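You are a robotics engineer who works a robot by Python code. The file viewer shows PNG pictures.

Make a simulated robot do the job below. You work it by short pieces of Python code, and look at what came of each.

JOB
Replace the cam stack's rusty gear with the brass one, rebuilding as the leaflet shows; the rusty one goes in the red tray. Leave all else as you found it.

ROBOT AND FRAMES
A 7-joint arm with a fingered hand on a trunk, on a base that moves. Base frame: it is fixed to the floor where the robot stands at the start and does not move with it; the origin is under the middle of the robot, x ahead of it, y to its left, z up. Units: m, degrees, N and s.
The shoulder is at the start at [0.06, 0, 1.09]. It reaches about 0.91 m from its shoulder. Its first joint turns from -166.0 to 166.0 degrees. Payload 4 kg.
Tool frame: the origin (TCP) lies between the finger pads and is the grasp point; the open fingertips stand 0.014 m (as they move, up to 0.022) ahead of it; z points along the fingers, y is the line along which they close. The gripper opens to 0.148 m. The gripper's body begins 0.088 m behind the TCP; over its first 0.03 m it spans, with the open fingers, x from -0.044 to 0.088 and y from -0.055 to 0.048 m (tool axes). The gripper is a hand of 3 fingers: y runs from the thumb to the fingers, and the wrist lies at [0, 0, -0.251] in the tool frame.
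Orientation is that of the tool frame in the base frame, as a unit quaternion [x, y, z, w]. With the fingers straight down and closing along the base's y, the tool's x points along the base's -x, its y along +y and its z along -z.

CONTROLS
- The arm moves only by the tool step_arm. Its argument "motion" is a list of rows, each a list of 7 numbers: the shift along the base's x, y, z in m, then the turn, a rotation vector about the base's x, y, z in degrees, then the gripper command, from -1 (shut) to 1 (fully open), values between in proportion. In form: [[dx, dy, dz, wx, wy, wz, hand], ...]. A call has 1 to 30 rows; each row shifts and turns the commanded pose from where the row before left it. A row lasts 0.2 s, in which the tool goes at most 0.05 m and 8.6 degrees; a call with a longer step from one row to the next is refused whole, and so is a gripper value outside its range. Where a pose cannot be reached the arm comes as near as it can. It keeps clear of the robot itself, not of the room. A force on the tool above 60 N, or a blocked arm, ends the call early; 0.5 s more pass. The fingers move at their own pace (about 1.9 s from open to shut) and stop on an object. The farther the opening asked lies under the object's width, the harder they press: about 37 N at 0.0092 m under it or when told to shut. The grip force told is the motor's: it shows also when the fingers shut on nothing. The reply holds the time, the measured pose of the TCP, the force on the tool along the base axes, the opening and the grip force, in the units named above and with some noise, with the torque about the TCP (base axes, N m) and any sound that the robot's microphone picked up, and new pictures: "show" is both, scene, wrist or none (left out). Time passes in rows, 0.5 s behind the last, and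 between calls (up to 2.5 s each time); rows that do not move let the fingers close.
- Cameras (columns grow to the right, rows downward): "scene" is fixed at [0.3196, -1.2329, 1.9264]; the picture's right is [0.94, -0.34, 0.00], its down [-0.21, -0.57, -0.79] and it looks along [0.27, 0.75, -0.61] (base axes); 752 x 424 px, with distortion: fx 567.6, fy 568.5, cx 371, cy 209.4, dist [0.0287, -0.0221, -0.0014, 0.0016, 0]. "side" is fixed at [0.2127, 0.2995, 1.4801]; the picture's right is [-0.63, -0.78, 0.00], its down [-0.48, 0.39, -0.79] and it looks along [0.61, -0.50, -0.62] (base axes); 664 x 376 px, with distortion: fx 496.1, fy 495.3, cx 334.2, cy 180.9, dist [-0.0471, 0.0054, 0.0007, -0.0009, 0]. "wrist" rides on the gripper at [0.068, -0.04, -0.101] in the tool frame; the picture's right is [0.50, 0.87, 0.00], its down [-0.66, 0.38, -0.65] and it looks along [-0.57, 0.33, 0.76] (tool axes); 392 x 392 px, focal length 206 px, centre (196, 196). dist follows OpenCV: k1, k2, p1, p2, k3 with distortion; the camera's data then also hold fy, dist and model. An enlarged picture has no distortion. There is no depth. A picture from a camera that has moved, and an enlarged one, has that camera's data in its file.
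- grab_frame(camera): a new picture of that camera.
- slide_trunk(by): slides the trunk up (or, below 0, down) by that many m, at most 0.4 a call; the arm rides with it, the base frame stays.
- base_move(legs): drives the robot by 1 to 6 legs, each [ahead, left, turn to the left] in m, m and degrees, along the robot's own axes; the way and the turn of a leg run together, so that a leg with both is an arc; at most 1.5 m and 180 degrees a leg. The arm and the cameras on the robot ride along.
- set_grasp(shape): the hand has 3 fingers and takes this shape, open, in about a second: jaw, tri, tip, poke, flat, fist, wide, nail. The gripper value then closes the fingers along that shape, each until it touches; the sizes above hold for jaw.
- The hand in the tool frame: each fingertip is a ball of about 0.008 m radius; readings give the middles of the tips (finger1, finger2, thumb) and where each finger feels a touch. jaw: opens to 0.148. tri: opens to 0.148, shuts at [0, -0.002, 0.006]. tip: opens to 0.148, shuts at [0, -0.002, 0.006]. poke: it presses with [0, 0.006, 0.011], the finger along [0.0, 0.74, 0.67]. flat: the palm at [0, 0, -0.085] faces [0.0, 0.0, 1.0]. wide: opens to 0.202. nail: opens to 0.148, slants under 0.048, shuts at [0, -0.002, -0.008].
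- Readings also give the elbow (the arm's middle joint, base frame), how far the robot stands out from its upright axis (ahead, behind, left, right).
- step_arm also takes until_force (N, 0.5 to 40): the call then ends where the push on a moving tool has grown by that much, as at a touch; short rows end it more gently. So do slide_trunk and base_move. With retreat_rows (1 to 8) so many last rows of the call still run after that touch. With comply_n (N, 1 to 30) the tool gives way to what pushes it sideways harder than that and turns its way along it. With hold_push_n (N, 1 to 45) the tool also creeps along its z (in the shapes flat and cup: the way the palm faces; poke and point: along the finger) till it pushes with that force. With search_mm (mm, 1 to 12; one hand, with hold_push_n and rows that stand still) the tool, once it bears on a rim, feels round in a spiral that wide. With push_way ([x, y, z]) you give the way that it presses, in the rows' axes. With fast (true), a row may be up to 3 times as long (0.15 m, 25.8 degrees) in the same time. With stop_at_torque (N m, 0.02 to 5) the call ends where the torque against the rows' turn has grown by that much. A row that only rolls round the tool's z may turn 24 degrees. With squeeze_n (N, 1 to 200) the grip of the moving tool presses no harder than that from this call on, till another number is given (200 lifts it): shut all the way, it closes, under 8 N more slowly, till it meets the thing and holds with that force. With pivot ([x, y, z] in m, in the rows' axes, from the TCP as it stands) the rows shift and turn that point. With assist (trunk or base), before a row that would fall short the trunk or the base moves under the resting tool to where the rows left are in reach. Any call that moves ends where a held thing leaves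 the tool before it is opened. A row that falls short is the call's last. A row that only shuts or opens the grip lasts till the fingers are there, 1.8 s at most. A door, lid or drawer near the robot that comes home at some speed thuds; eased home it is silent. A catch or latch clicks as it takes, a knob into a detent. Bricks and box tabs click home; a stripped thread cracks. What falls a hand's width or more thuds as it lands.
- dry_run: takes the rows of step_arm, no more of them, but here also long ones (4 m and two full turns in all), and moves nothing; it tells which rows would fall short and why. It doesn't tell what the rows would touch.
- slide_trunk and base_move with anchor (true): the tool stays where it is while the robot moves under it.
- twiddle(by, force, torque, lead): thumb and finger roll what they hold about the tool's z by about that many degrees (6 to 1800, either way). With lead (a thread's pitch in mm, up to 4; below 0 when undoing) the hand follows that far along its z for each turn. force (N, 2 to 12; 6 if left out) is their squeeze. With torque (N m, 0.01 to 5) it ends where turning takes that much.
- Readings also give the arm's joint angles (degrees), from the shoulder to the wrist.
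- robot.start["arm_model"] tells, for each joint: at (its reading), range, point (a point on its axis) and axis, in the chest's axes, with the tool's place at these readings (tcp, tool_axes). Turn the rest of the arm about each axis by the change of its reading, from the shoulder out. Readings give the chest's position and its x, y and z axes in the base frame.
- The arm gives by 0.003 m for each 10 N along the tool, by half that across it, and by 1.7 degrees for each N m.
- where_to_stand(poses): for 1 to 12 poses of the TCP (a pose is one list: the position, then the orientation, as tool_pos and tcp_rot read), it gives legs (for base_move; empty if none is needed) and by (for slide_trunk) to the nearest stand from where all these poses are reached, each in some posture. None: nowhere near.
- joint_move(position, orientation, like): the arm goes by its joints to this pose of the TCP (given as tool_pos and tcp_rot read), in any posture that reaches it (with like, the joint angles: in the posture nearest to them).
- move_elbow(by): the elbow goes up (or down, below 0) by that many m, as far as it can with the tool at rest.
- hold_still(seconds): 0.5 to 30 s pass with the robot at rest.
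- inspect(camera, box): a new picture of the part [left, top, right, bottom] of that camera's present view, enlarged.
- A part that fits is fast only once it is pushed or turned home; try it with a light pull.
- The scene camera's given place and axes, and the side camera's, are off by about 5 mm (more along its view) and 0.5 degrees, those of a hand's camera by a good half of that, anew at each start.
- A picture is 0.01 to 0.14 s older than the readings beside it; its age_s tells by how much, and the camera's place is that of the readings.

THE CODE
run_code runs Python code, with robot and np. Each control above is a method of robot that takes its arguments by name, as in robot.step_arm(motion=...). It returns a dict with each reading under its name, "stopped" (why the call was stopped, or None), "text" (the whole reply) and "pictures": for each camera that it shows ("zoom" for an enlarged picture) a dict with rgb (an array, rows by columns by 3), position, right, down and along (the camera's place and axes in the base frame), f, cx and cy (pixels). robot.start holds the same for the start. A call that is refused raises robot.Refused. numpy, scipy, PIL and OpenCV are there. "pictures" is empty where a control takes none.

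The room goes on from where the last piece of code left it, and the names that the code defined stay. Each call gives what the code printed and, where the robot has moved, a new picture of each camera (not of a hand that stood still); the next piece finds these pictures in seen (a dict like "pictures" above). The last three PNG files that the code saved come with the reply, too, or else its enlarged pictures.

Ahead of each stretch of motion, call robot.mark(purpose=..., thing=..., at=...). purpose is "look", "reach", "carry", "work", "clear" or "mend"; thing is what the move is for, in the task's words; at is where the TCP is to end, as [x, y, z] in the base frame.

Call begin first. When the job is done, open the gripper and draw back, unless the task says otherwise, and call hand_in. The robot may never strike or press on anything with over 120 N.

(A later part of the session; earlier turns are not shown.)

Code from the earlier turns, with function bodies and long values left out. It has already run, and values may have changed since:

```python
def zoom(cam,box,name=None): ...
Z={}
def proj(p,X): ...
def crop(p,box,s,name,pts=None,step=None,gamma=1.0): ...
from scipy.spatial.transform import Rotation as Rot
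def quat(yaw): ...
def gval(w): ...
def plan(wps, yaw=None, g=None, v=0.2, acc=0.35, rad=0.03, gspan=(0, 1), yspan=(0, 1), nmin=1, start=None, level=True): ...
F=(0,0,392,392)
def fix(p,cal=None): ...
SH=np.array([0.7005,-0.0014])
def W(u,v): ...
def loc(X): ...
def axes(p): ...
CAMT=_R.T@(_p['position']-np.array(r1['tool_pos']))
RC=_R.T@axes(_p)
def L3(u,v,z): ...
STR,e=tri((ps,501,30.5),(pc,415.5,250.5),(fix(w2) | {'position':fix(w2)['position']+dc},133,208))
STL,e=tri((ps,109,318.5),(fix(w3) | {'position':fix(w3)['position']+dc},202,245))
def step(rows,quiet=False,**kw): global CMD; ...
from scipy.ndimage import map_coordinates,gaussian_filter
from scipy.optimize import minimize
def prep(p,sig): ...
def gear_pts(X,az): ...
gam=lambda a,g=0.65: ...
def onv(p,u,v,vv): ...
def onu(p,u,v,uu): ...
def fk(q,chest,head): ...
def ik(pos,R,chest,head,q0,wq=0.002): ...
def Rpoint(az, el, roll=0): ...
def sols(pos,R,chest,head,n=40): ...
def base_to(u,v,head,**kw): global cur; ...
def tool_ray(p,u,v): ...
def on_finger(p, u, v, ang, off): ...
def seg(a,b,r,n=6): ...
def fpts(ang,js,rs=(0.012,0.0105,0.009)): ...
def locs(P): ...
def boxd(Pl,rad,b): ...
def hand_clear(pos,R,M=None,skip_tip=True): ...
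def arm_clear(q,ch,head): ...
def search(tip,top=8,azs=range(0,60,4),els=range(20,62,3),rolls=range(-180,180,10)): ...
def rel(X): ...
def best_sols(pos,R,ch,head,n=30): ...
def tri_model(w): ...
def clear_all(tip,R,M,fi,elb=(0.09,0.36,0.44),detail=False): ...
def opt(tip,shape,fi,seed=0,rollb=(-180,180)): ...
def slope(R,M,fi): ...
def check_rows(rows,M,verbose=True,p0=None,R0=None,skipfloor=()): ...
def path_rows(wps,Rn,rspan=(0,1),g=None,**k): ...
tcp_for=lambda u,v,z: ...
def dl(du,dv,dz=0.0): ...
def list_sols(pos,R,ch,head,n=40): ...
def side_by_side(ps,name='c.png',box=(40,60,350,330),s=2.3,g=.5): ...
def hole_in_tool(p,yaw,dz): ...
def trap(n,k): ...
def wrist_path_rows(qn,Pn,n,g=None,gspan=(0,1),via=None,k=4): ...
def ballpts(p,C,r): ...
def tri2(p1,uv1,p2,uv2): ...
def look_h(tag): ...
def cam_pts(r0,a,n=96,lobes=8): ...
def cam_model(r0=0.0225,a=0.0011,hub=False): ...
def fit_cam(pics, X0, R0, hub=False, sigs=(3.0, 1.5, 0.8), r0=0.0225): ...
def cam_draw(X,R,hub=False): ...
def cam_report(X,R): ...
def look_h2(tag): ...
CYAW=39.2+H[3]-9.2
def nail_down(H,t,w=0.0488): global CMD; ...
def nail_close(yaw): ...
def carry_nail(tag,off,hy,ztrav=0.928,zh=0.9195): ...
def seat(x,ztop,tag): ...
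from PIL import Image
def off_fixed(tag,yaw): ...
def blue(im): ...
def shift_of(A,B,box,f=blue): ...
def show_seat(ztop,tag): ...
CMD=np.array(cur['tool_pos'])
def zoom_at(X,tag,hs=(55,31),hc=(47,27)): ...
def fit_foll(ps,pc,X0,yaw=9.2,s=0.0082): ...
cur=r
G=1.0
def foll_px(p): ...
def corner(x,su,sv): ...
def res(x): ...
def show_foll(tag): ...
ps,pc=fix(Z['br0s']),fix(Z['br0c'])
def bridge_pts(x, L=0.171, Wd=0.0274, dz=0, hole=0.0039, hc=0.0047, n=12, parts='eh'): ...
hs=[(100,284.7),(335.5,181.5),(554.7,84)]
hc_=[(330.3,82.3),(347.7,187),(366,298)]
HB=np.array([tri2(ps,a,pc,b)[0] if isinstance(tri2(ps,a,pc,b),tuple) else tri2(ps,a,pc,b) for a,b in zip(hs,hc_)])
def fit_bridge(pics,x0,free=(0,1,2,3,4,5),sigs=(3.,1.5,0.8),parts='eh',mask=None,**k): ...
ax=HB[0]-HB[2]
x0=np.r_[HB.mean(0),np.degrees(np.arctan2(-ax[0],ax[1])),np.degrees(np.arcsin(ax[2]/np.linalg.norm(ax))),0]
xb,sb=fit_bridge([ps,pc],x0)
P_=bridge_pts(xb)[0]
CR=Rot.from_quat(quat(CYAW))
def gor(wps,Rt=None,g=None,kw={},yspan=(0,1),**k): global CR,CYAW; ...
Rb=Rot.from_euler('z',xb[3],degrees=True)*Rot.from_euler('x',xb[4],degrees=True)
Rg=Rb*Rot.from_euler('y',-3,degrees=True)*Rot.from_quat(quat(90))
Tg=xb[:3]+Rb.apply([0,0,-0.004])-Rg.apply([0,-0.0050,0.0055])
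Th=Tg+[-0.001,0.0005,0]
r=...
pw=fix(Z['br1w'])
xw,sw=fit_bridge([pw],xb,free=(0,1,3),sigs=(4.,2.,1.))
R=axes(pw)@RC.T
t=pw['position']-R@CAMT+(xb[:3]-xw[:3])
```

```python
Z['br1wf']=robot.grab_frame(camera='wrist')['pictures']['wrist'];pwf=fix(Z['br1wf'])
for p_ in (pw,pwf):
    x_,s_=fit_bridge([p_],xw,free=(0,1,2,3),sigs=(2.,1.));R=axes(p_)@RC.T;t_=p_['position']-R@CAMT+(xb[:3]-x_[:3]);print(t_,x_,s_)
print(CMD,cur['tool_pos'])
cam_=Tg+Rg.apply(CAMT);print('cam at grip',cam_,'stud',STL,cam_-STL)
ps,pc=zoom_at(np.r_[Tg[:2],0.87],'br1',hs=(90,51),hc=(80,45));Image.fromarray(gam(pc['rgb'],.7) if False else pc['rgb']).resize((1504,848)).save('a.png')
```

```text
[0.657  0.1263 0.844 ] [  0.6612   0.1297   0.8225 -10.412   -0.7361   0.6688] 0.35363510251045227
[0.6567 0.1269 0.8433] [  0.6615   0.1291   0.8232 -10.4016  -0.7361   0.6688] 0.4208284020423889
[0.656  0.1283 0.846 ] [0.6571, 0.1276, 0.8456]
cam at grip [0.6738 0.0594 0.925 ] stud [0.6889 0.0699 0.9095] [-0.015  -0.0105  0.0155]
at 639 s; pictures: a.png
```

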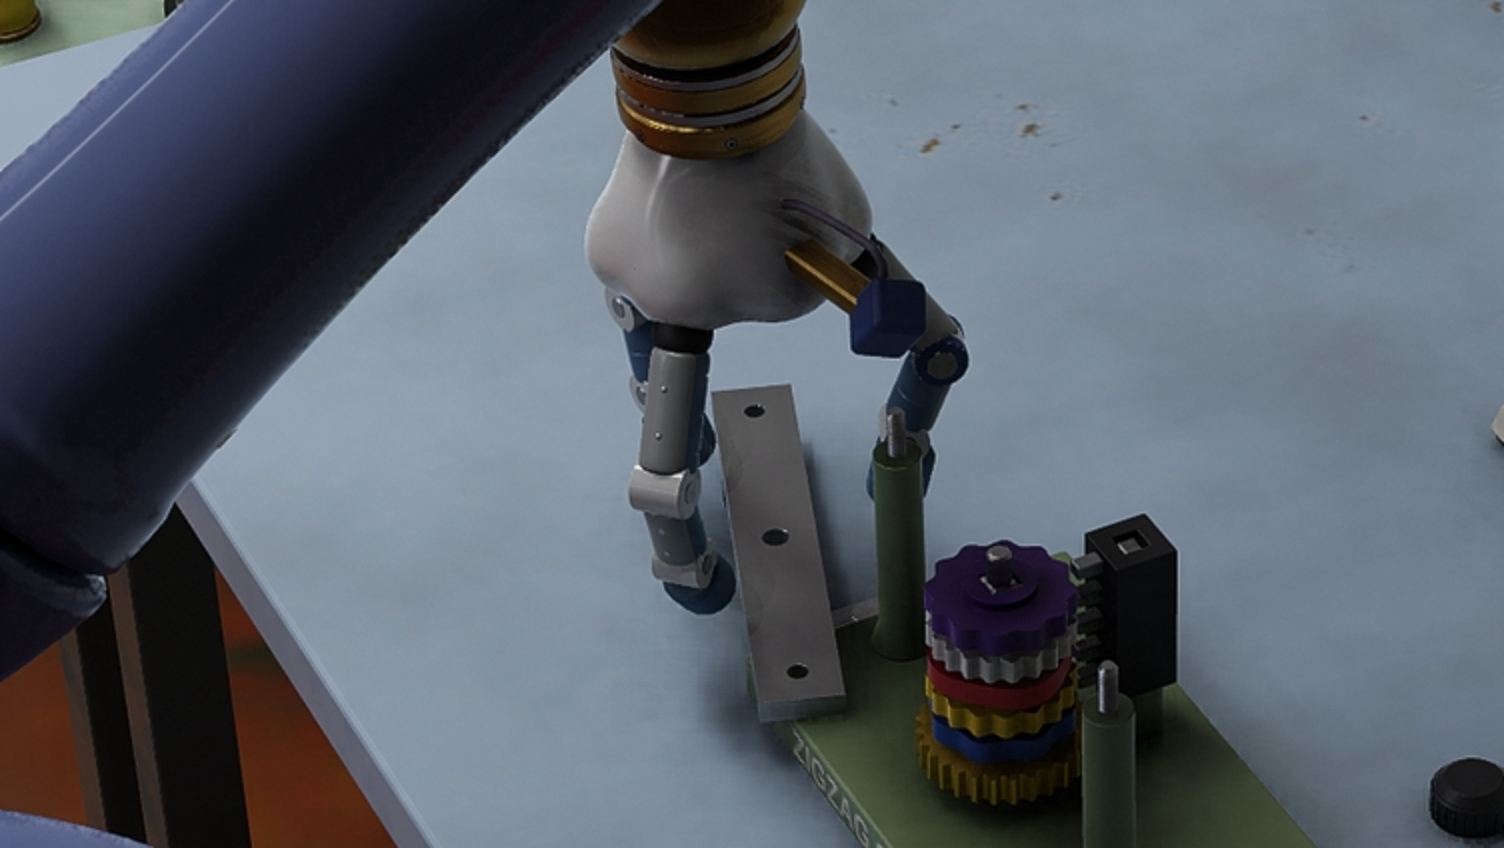

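```python
g=G
rows=[[0,0.0005,-0.003,0,0,0,g],[0,0.0005,-0.005,0,0,0,g],[0,0,-0.005,0,0,0,g],[0,0,-0.005,0,0,0,g],[0,0,-0.003,0,0,0,g]]
r=step(rows,until_force=3)
if not r['stopped']:
    r=step([[0,0,0,0,0,0,-1]],squeeze_n=7);print(r['fingertips'])
def bridge_now(tag,x0):
    ps,pc=zoom_at(x0[:3],tag,hs=(80,45),hc=(64,36))
    x_,s_=fit_bridge([ps,pc],x0);print('bridge',loc(x_[:3]),x_[3:].round(2),round(s_,3))
    P_=bridge_pts(x_)[0]
    crop(ps,(0,0,664,376),2,'a.png',gamma=.7,pts=proj(ps,P_));crop(pc,(200,40,560,400),3,'b.png',gamma=.7,pts=proj(pc,P_))
    return x_
xb1=bridge_now('br2',xb)
Z['br2w']=zoom('wrist',[90,70,290,270]);crop(fix(Z['br2w']),F,2,'c.png',gamma=.7)
```

```text
t 640.2 pos [0.6567 0.1292 0.8254] yaw 79.5 tilt [ 2.94 -1.57] F [0.0, -0.9, 0.2] T [-0.02, -0.01, 0.0] w 0.0695 gf 0.1 j7 -83.4
t 641.9 pos [0.6563 0.1281 0.8251] yaw 79.5 tilt [ 2.94 -1.57] F [-0.26, -0.07, 0.17] T [0.0, -0.01, 0.0] w 0.0363 gf 0.0 j7 -83.4 | touch: [[0.0229, 0.0071, 0.007], None, [0.0003, -0.0205, 0.0053]]
[[0.0222, 0.014, 0.0058], [-0.0249, 0.0151, 0.006], [0.0004, -0.0285, 0.0069]]
Traceback (most recent call last):
  File "code216", line 12, in <module>
    xb1=bridge_now('br2',xb)
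  File "code216", line 7, in bridge_now
    ps,pc=zoom_at(x0[:3],tag,hs=(80,45),hc=(64,36))
          ~~~~~~~^^^^^^^^^^^^^^^^^^^^^^^^^^^^^^^^^^
  File "code202", line 5, in zoom_at
    Z[tag+'s']=zoom('side',[int(us[0]-hs[0]),int(us[1]-hs[1]),int(us[0]+hs[0]),int(us[1]+hs[1])]);Z[tag+'c']=zoom('scene',[int(uc[0]-hc[0]),int(uc[1]-hc[1]),int(uc[0]+hc[0]),int(uc[1]+hc[1])])
               ~~~~^^^^^^^^^^^^^^^^^^^^^^^^^^^^^^^^^^^^^^^^^^^^^^^^^^^^^^^^^^^^^^^^^^^^^^^^^^^^^^
  File "code1", line 9, in zoom
    r=robot.inspect(camera=cam,box=box)
Refused: 379 is not a number from 0 to 376
at 642 s; pictures: scene, wrist, side
```

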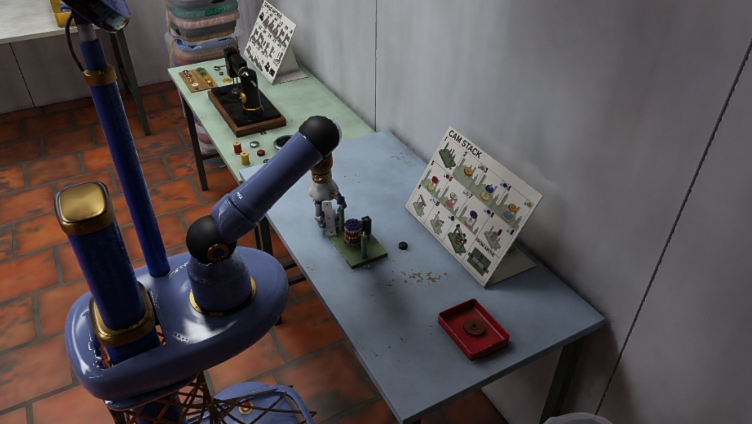

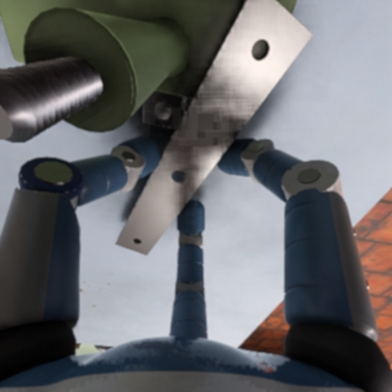

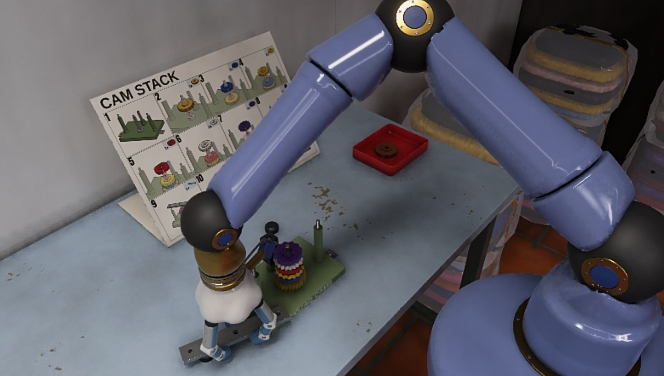

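```python
def zoom_at(X,tag,hs=(55,31),hc=(47,27)):
    ps0=fix(robot.grab_frame(camera='side')['pictures']['side']);pc0=fix(robot.grab_frame(camera='scene')['pictures']['scene'])
    us=np.clip(proj(ps0,X),hs,[664-hs[0],376-hs[1]]);uc=np.clip(proj(pc0,X),hc,[752-hc[0],424-hc[1]])
    Z[tag+'s']=zoom('side',[int(us[0]-hs[0]),int(us[1]-hs[1]),int(us[0]+hs[0]),int(us[1]+hs[1])]);Z[tag+'c']=zoom('scene',[int(uc[0]-hc[0]),int(uc[1]-hc[1]),int(uc[0]+hc[0]),int(uc[1]+hc[1])])
    return fix(Z[tag+'s']),fix(Z[tag+'c'])
r=step([[0,0,0,0,0,0,-1]]*2);print(r['fingertips'])
xb1=bridge_now('br2',xb)
Z['br2w']=zoom('wrist',[90,70,290,270]);crop(fix(Z['br2w']),F,2,'c.png',gamma=.7)
```

```text
t 642.8 pos [0.6564 0.1282 0.8246] yaw 79.5 tilt [ 2.94 -1.57] F [-0.35, -0.15, 0.04] T [0.01, 0.04, 0.01] w 0.0345 gf 6.8 j7 -83.4 | touch: [[0.0156, 0.0069, 0.0055], [-0.0178, 0.0072, 0.0045], [0.0, -0.0211, 0.0062]]
[[0.0163, 0.0125, 0.005], [-0.0176, 0.0135, 0.0042], [-0.0005, -0.0272, 0.0062]]
bridge [-0.014   0.1324  0.8223] [-10.67  -0.86  -0.13] 0.758
at 643 s; pictures: scene, wrist, side, a.png, b.png, c.png
```

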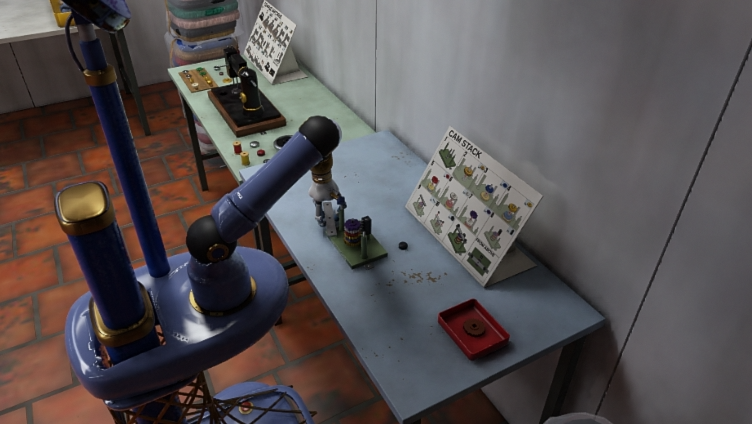

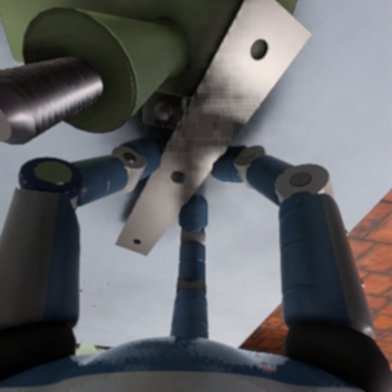

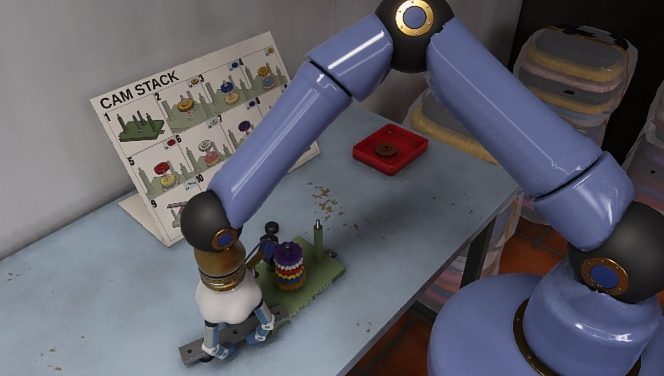

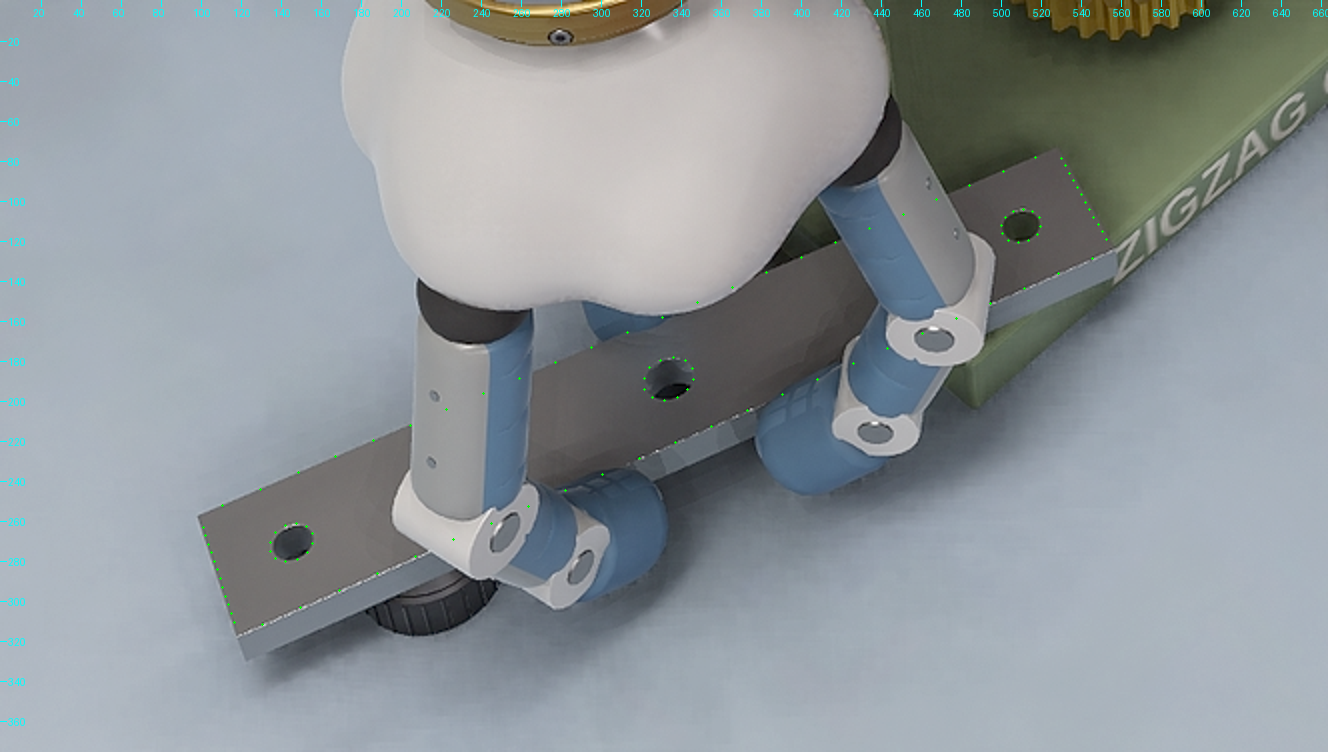

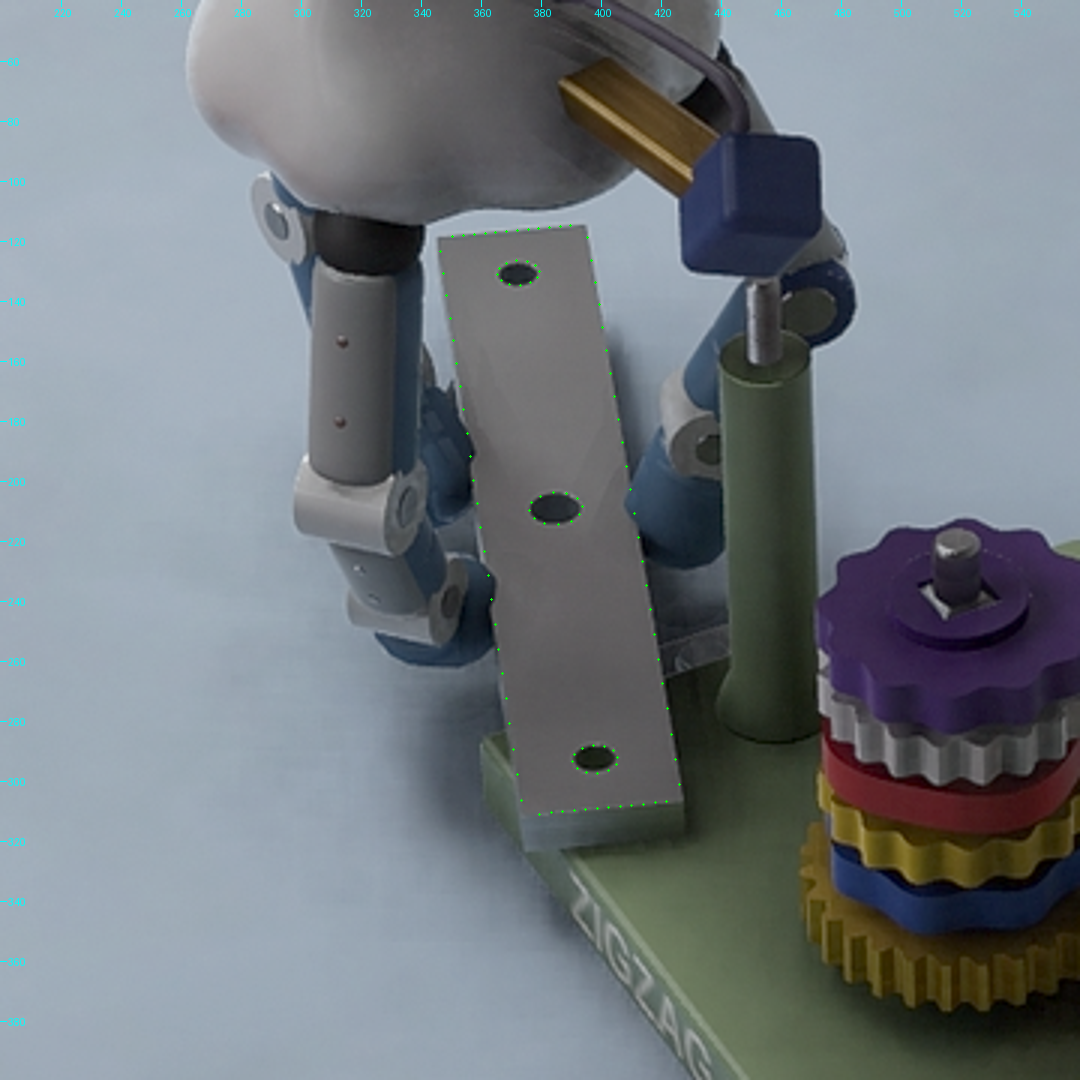

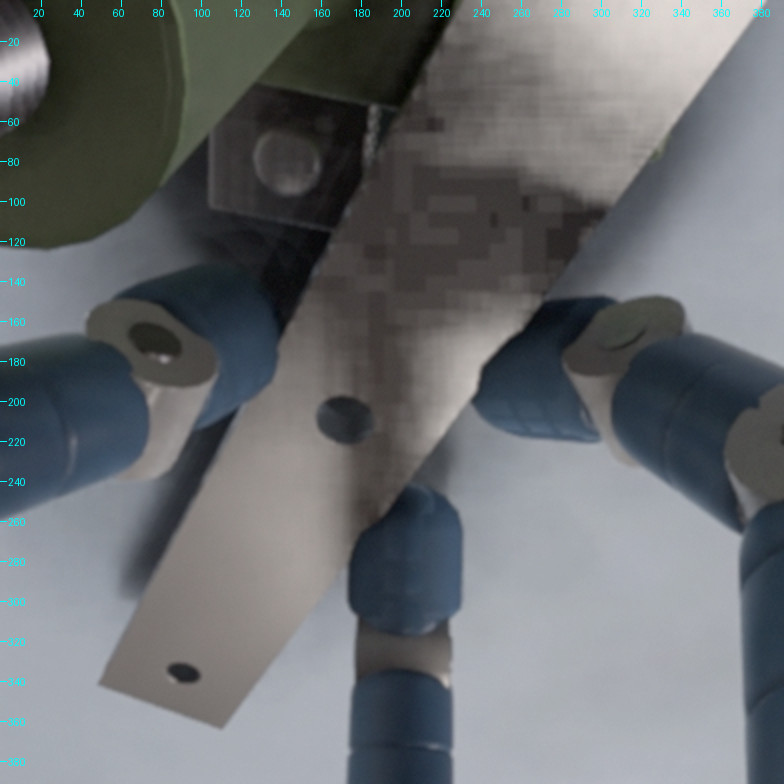

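```python
robot.mark(purpose="carry",thing="bridge",at=[*W(-0.007,0)[:2],0.903])
r=step([[0,0,d,0,0,0,-1] for d in (0.002,0.004,0.006,0.006,0.003)]);print(r['fingertips'])
xb2=bridge_now('br3',xb1+np.r_[0,0,0.02,0,0,0])
Z['br3w']=zoom('wrist',[90,70,290,270]);crop(fix(Z['br3w']),F,2,'c.png',gamma=.7)
```

```text
t 644.1 pos [0.6576 0.1291 0.8454] yaw 79.6 tilt [ 3.04 -1.5 ] F [-0.2, -0.5, -0.7] T [-0.04, 0.03, 0.02] w 0.034 gf 6.5 j7 -84.2 | touch: [[0.0161, 0.0072, 0.0041], [-0.0171, 0.0079, 0.0041], [0.0003, -0.0204, 0.0061]]
[[0.0163, 0.0125, 0.005], [-0.0167, 0.0131, 0.0044], [-0.0005, -0.0272, 0.0062]]
bridge [-0.0135  0.133   0.8427] [-10.63  -1.13  -0.58] 0.714
at 644 s; pictures: scene, wrist, side, a.png, b.png, c.png
```

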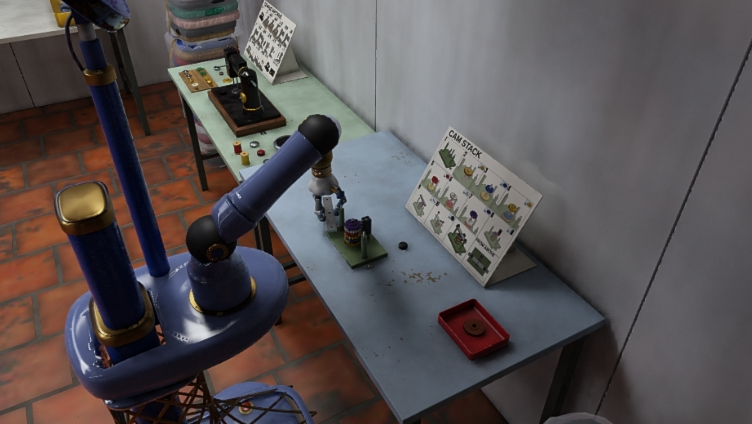

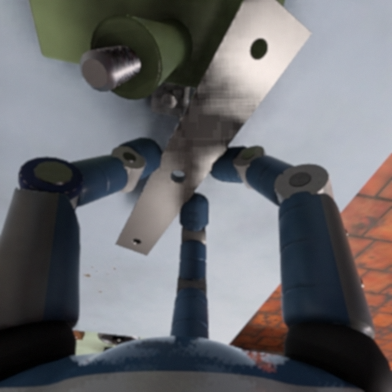

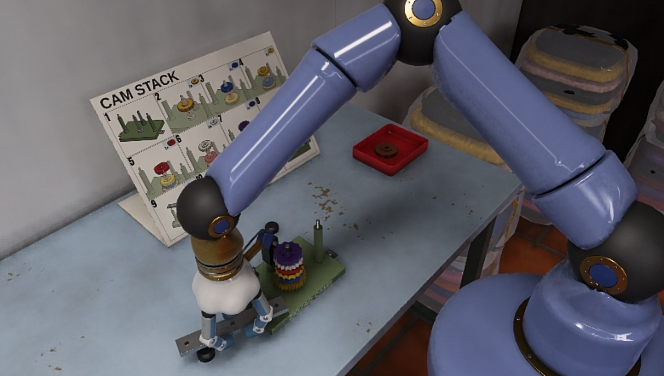

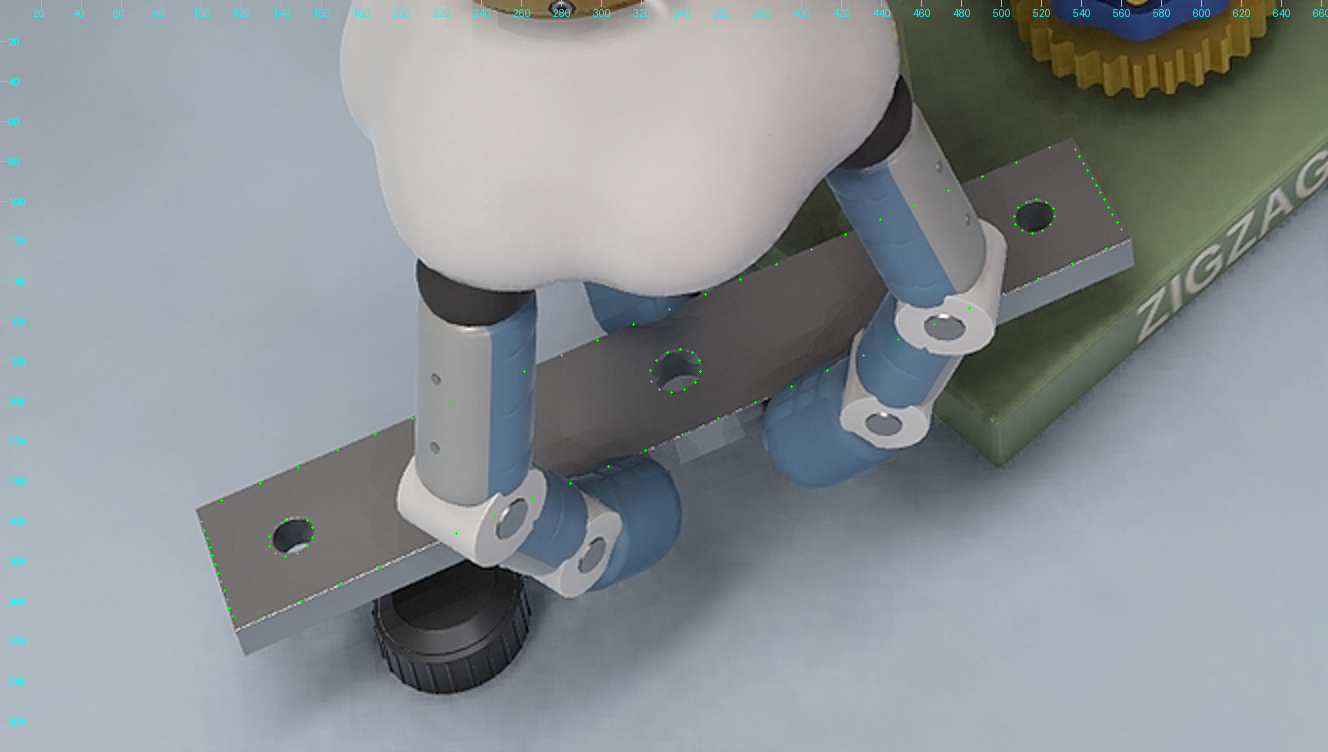

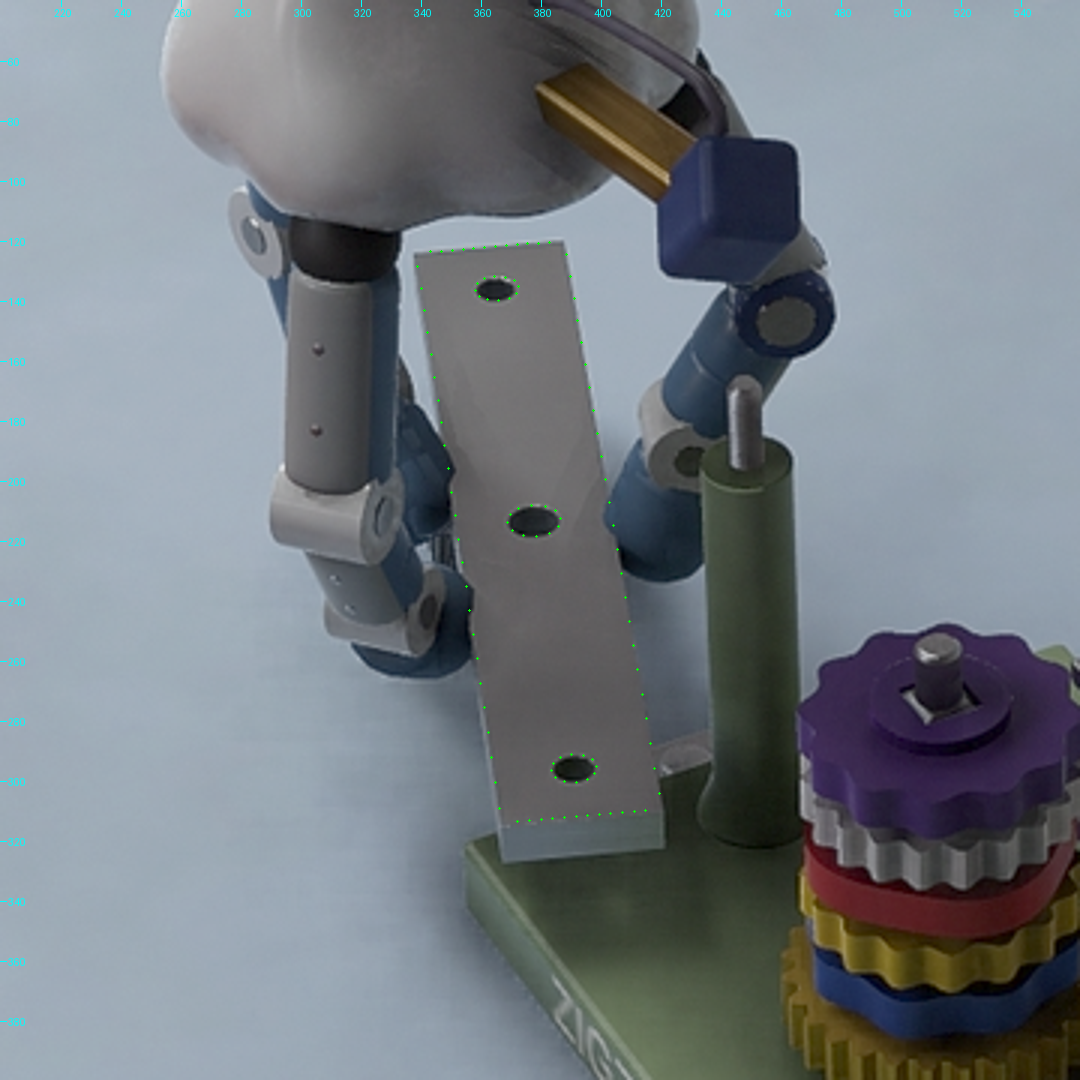

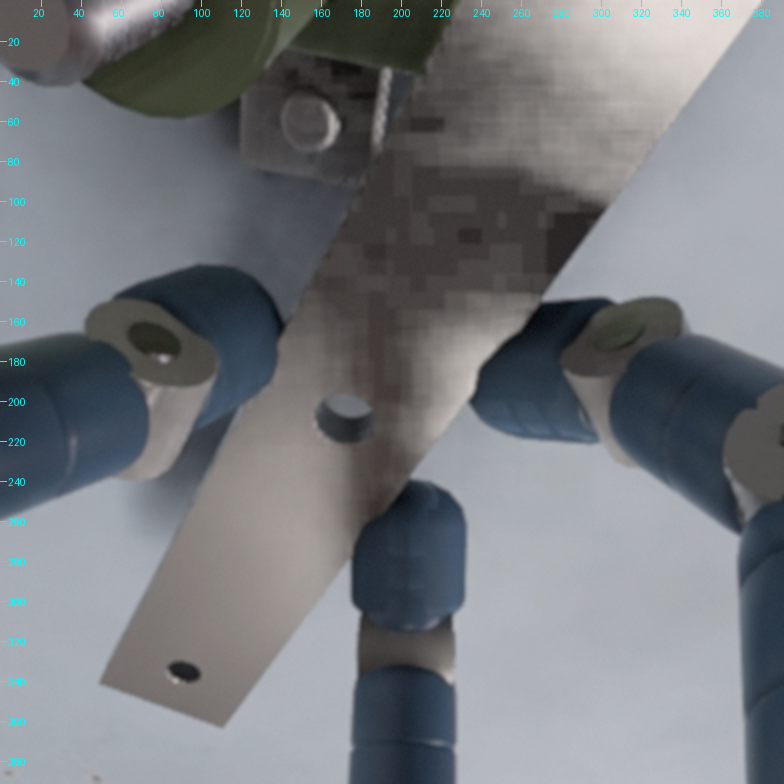

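```python
def Rbr(x): return Rot.from_euler('z',x[3],degrees=True)*Rot.from_euler('x',x[4],degrees=True)*Rot.from_euler('y',-x[5],degrees=True)
ax=STL-STR;BY=np.degrees(np.arctan2(-ax[0],ax[1]));BC=(STL+STR)/2;print(BY,BC,SH)
xt=np.r_[BC[:2],0.9230,BY,0,xb2[5]]
dR=Rbr(xt)*Rbr(xb2).inv()
Tr=np.array([0.657,0.1288,0.8454])   # TCP now (mean of readings)
Tn=xt[:3]+dR.apply(Tr-xb2[:3]);Tc=CMD+(Tn-Tr);print(Tn,Tc)
r=gor([[CMD[0],CMD[1],0.936],[Tc[0],Tc[1],0.936],Tc],dR*CR,rad=0.012,yspan=(0.42,0.88),v=0.11,acc=0.2);print(r['fingertips'])
xb3=bridge_now('br4',xt)
Z['br4w']=zoom('wrist',[60,10,340,290]);crop(fix(Z['br4w']),F,2,'c.png',gamma=.7)
```

```text
9.274694884045143 [ 0.7005 -0.0013  0.9093] [ 0.7005 -0.0014]
[ 0.6918 -0.0034  0.9257] [ 0.6907 -0.0028  0.9263]
t 647.8 pos [ 0.6905 -0.0037  0.925 ] yaw 99.5 tilt [2.78 0.8 ] F [-0.7, 0.5, -1.5] T [-0.02, 0.01, 0.03] w 0.0335 gf 7.1 j7 -121.9 | touch: [[0.016, 0.0075, 0.0048], [-0.0168, 0.0076, 0.0053], [-0.0001, -0.0215, 0.0065]]
[[0.016, 0.0123, 0.0047], [-0.0167, 0.0131, 0.0044], [-0.0005, -0.0272, 0.0062]]
bridge [-0.0016  0.0002  0.923 ] [ 9.48  0.23 -0.26] 0.657
at 648 s; pictures: scene, wrist, side, a.png, b.png, c.png
```

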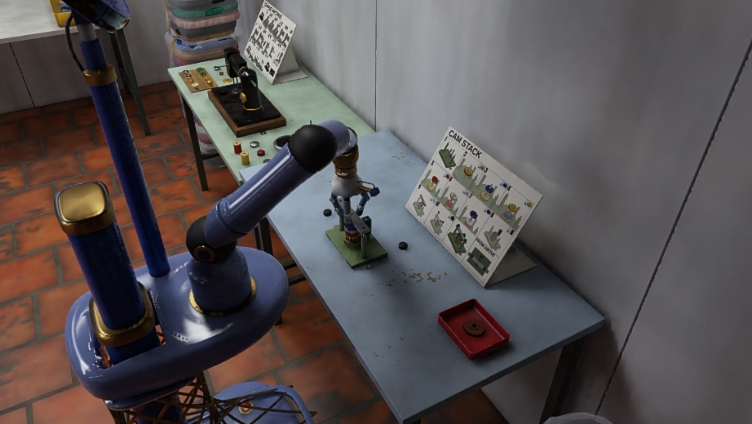

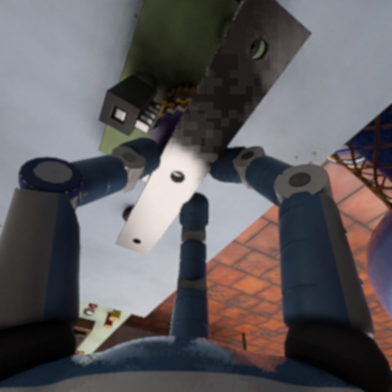

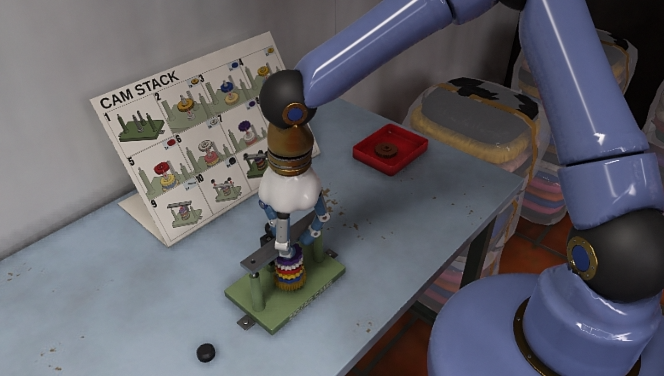

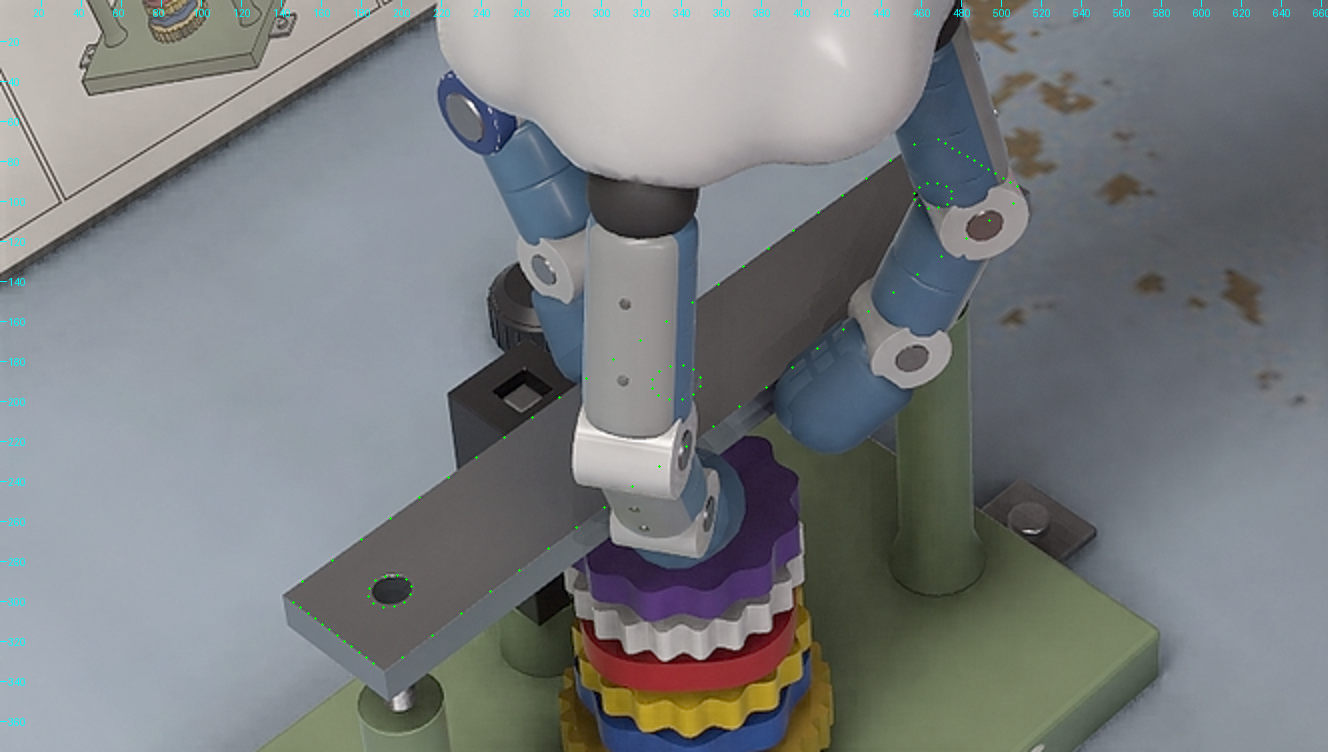

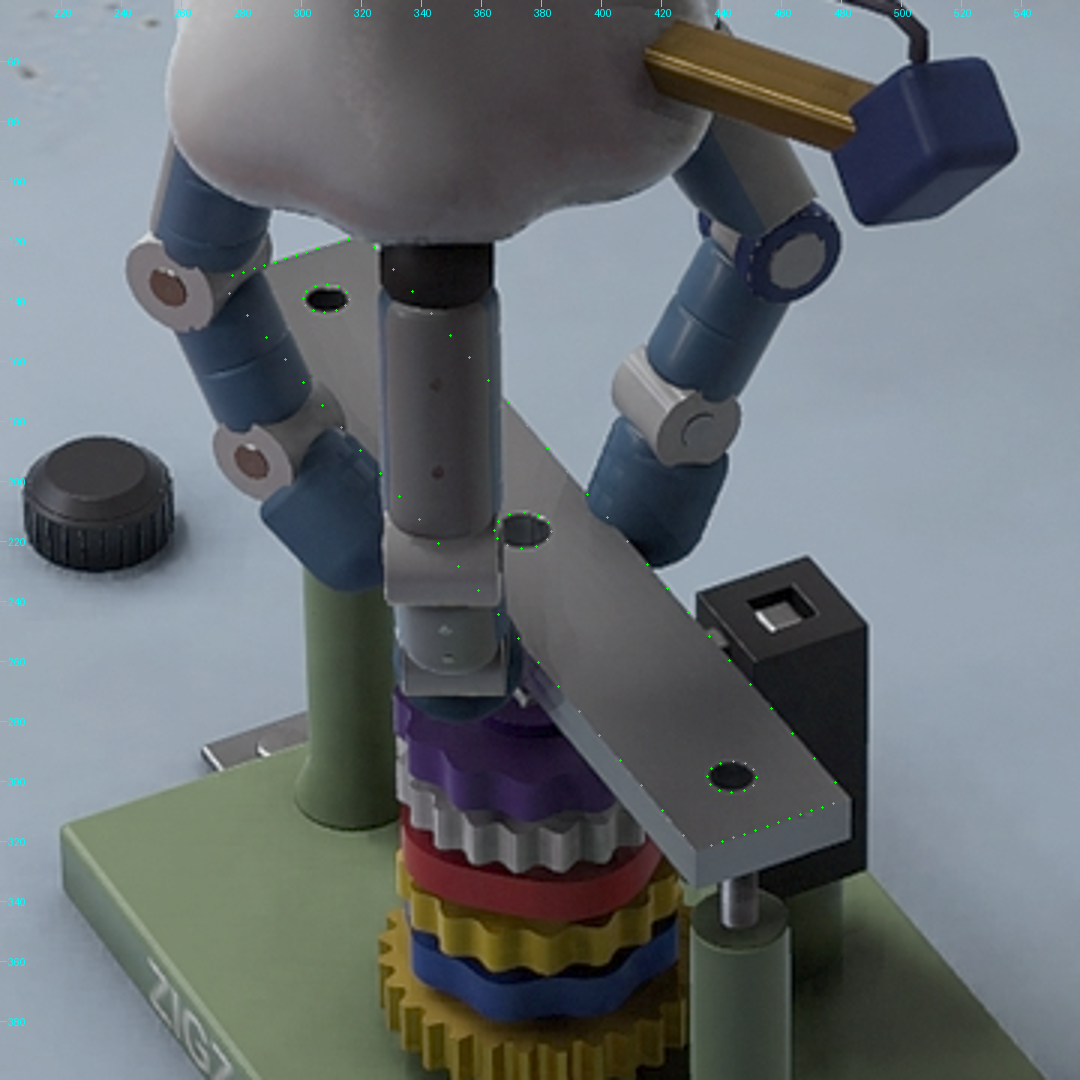

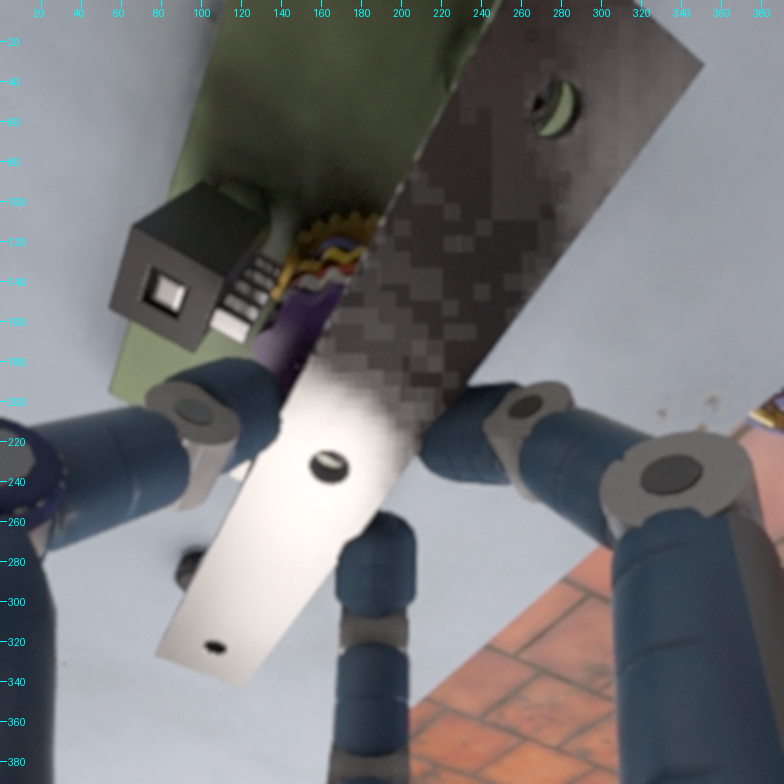

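```python
d=dl(0.0016,-0.0001,0)
rows=[[d[0]*.6,d[1]*.6,-0.0015,0,0,-0.1,-1],[d[0]*.4,d[1]*.4,-0.0015,0,0,-0.1,-1],[0,0,-0.002,0,0,0,-1]]+[[0,0,-0.0033,0,0,0,-1]]*6
r=step(rows,until_force=4.0);print(r['fingertips'])
CR=Rot.from_euler('z',-0.2,degrees=True)*CR;CYAW-=0.2
xb4=bridge_now('br5',np.r_[BC[:2],cur['tool_pos'][2]-0.0025,BY,0,0])
Z['br5w']=zoom('wrist',[60,10,340,290]);crop(fix(Z['br5w']),F,2,'c.png',gamma=.7)
```

```text
t 650.4 pos [ 0.6928 -0.0013  0.9024] yaw 99.5 tilt [2.93 0.97] F [-1.4, 1.0, 1.2] T [0.01, 0.0, -0.03] w 0.0335 gf 6.8 j7 -120.1 STOP stopped in row 9: the force on the tool changed by as much as was asked; the commanded pose now lies on the row's line, as far along as the tool got | touch: [[0.0153, 0.0069, 0.0054], [-0.0162, 0.0074, 0.0054], [0.0001, -0.022, 0.0069]]
[[0.016, 0.0123, 0.0047], [-0.0158, 0.0127, 0.0046], [-0.0005, -0.0272, 0.0062]]
bridge [-0.0001 -0.0001  0.9004] [ 9.38 -0.3  -0.65] 0.622
at 650 s; pictures: scene, wrist, side, a.png, b.png, c.png
```

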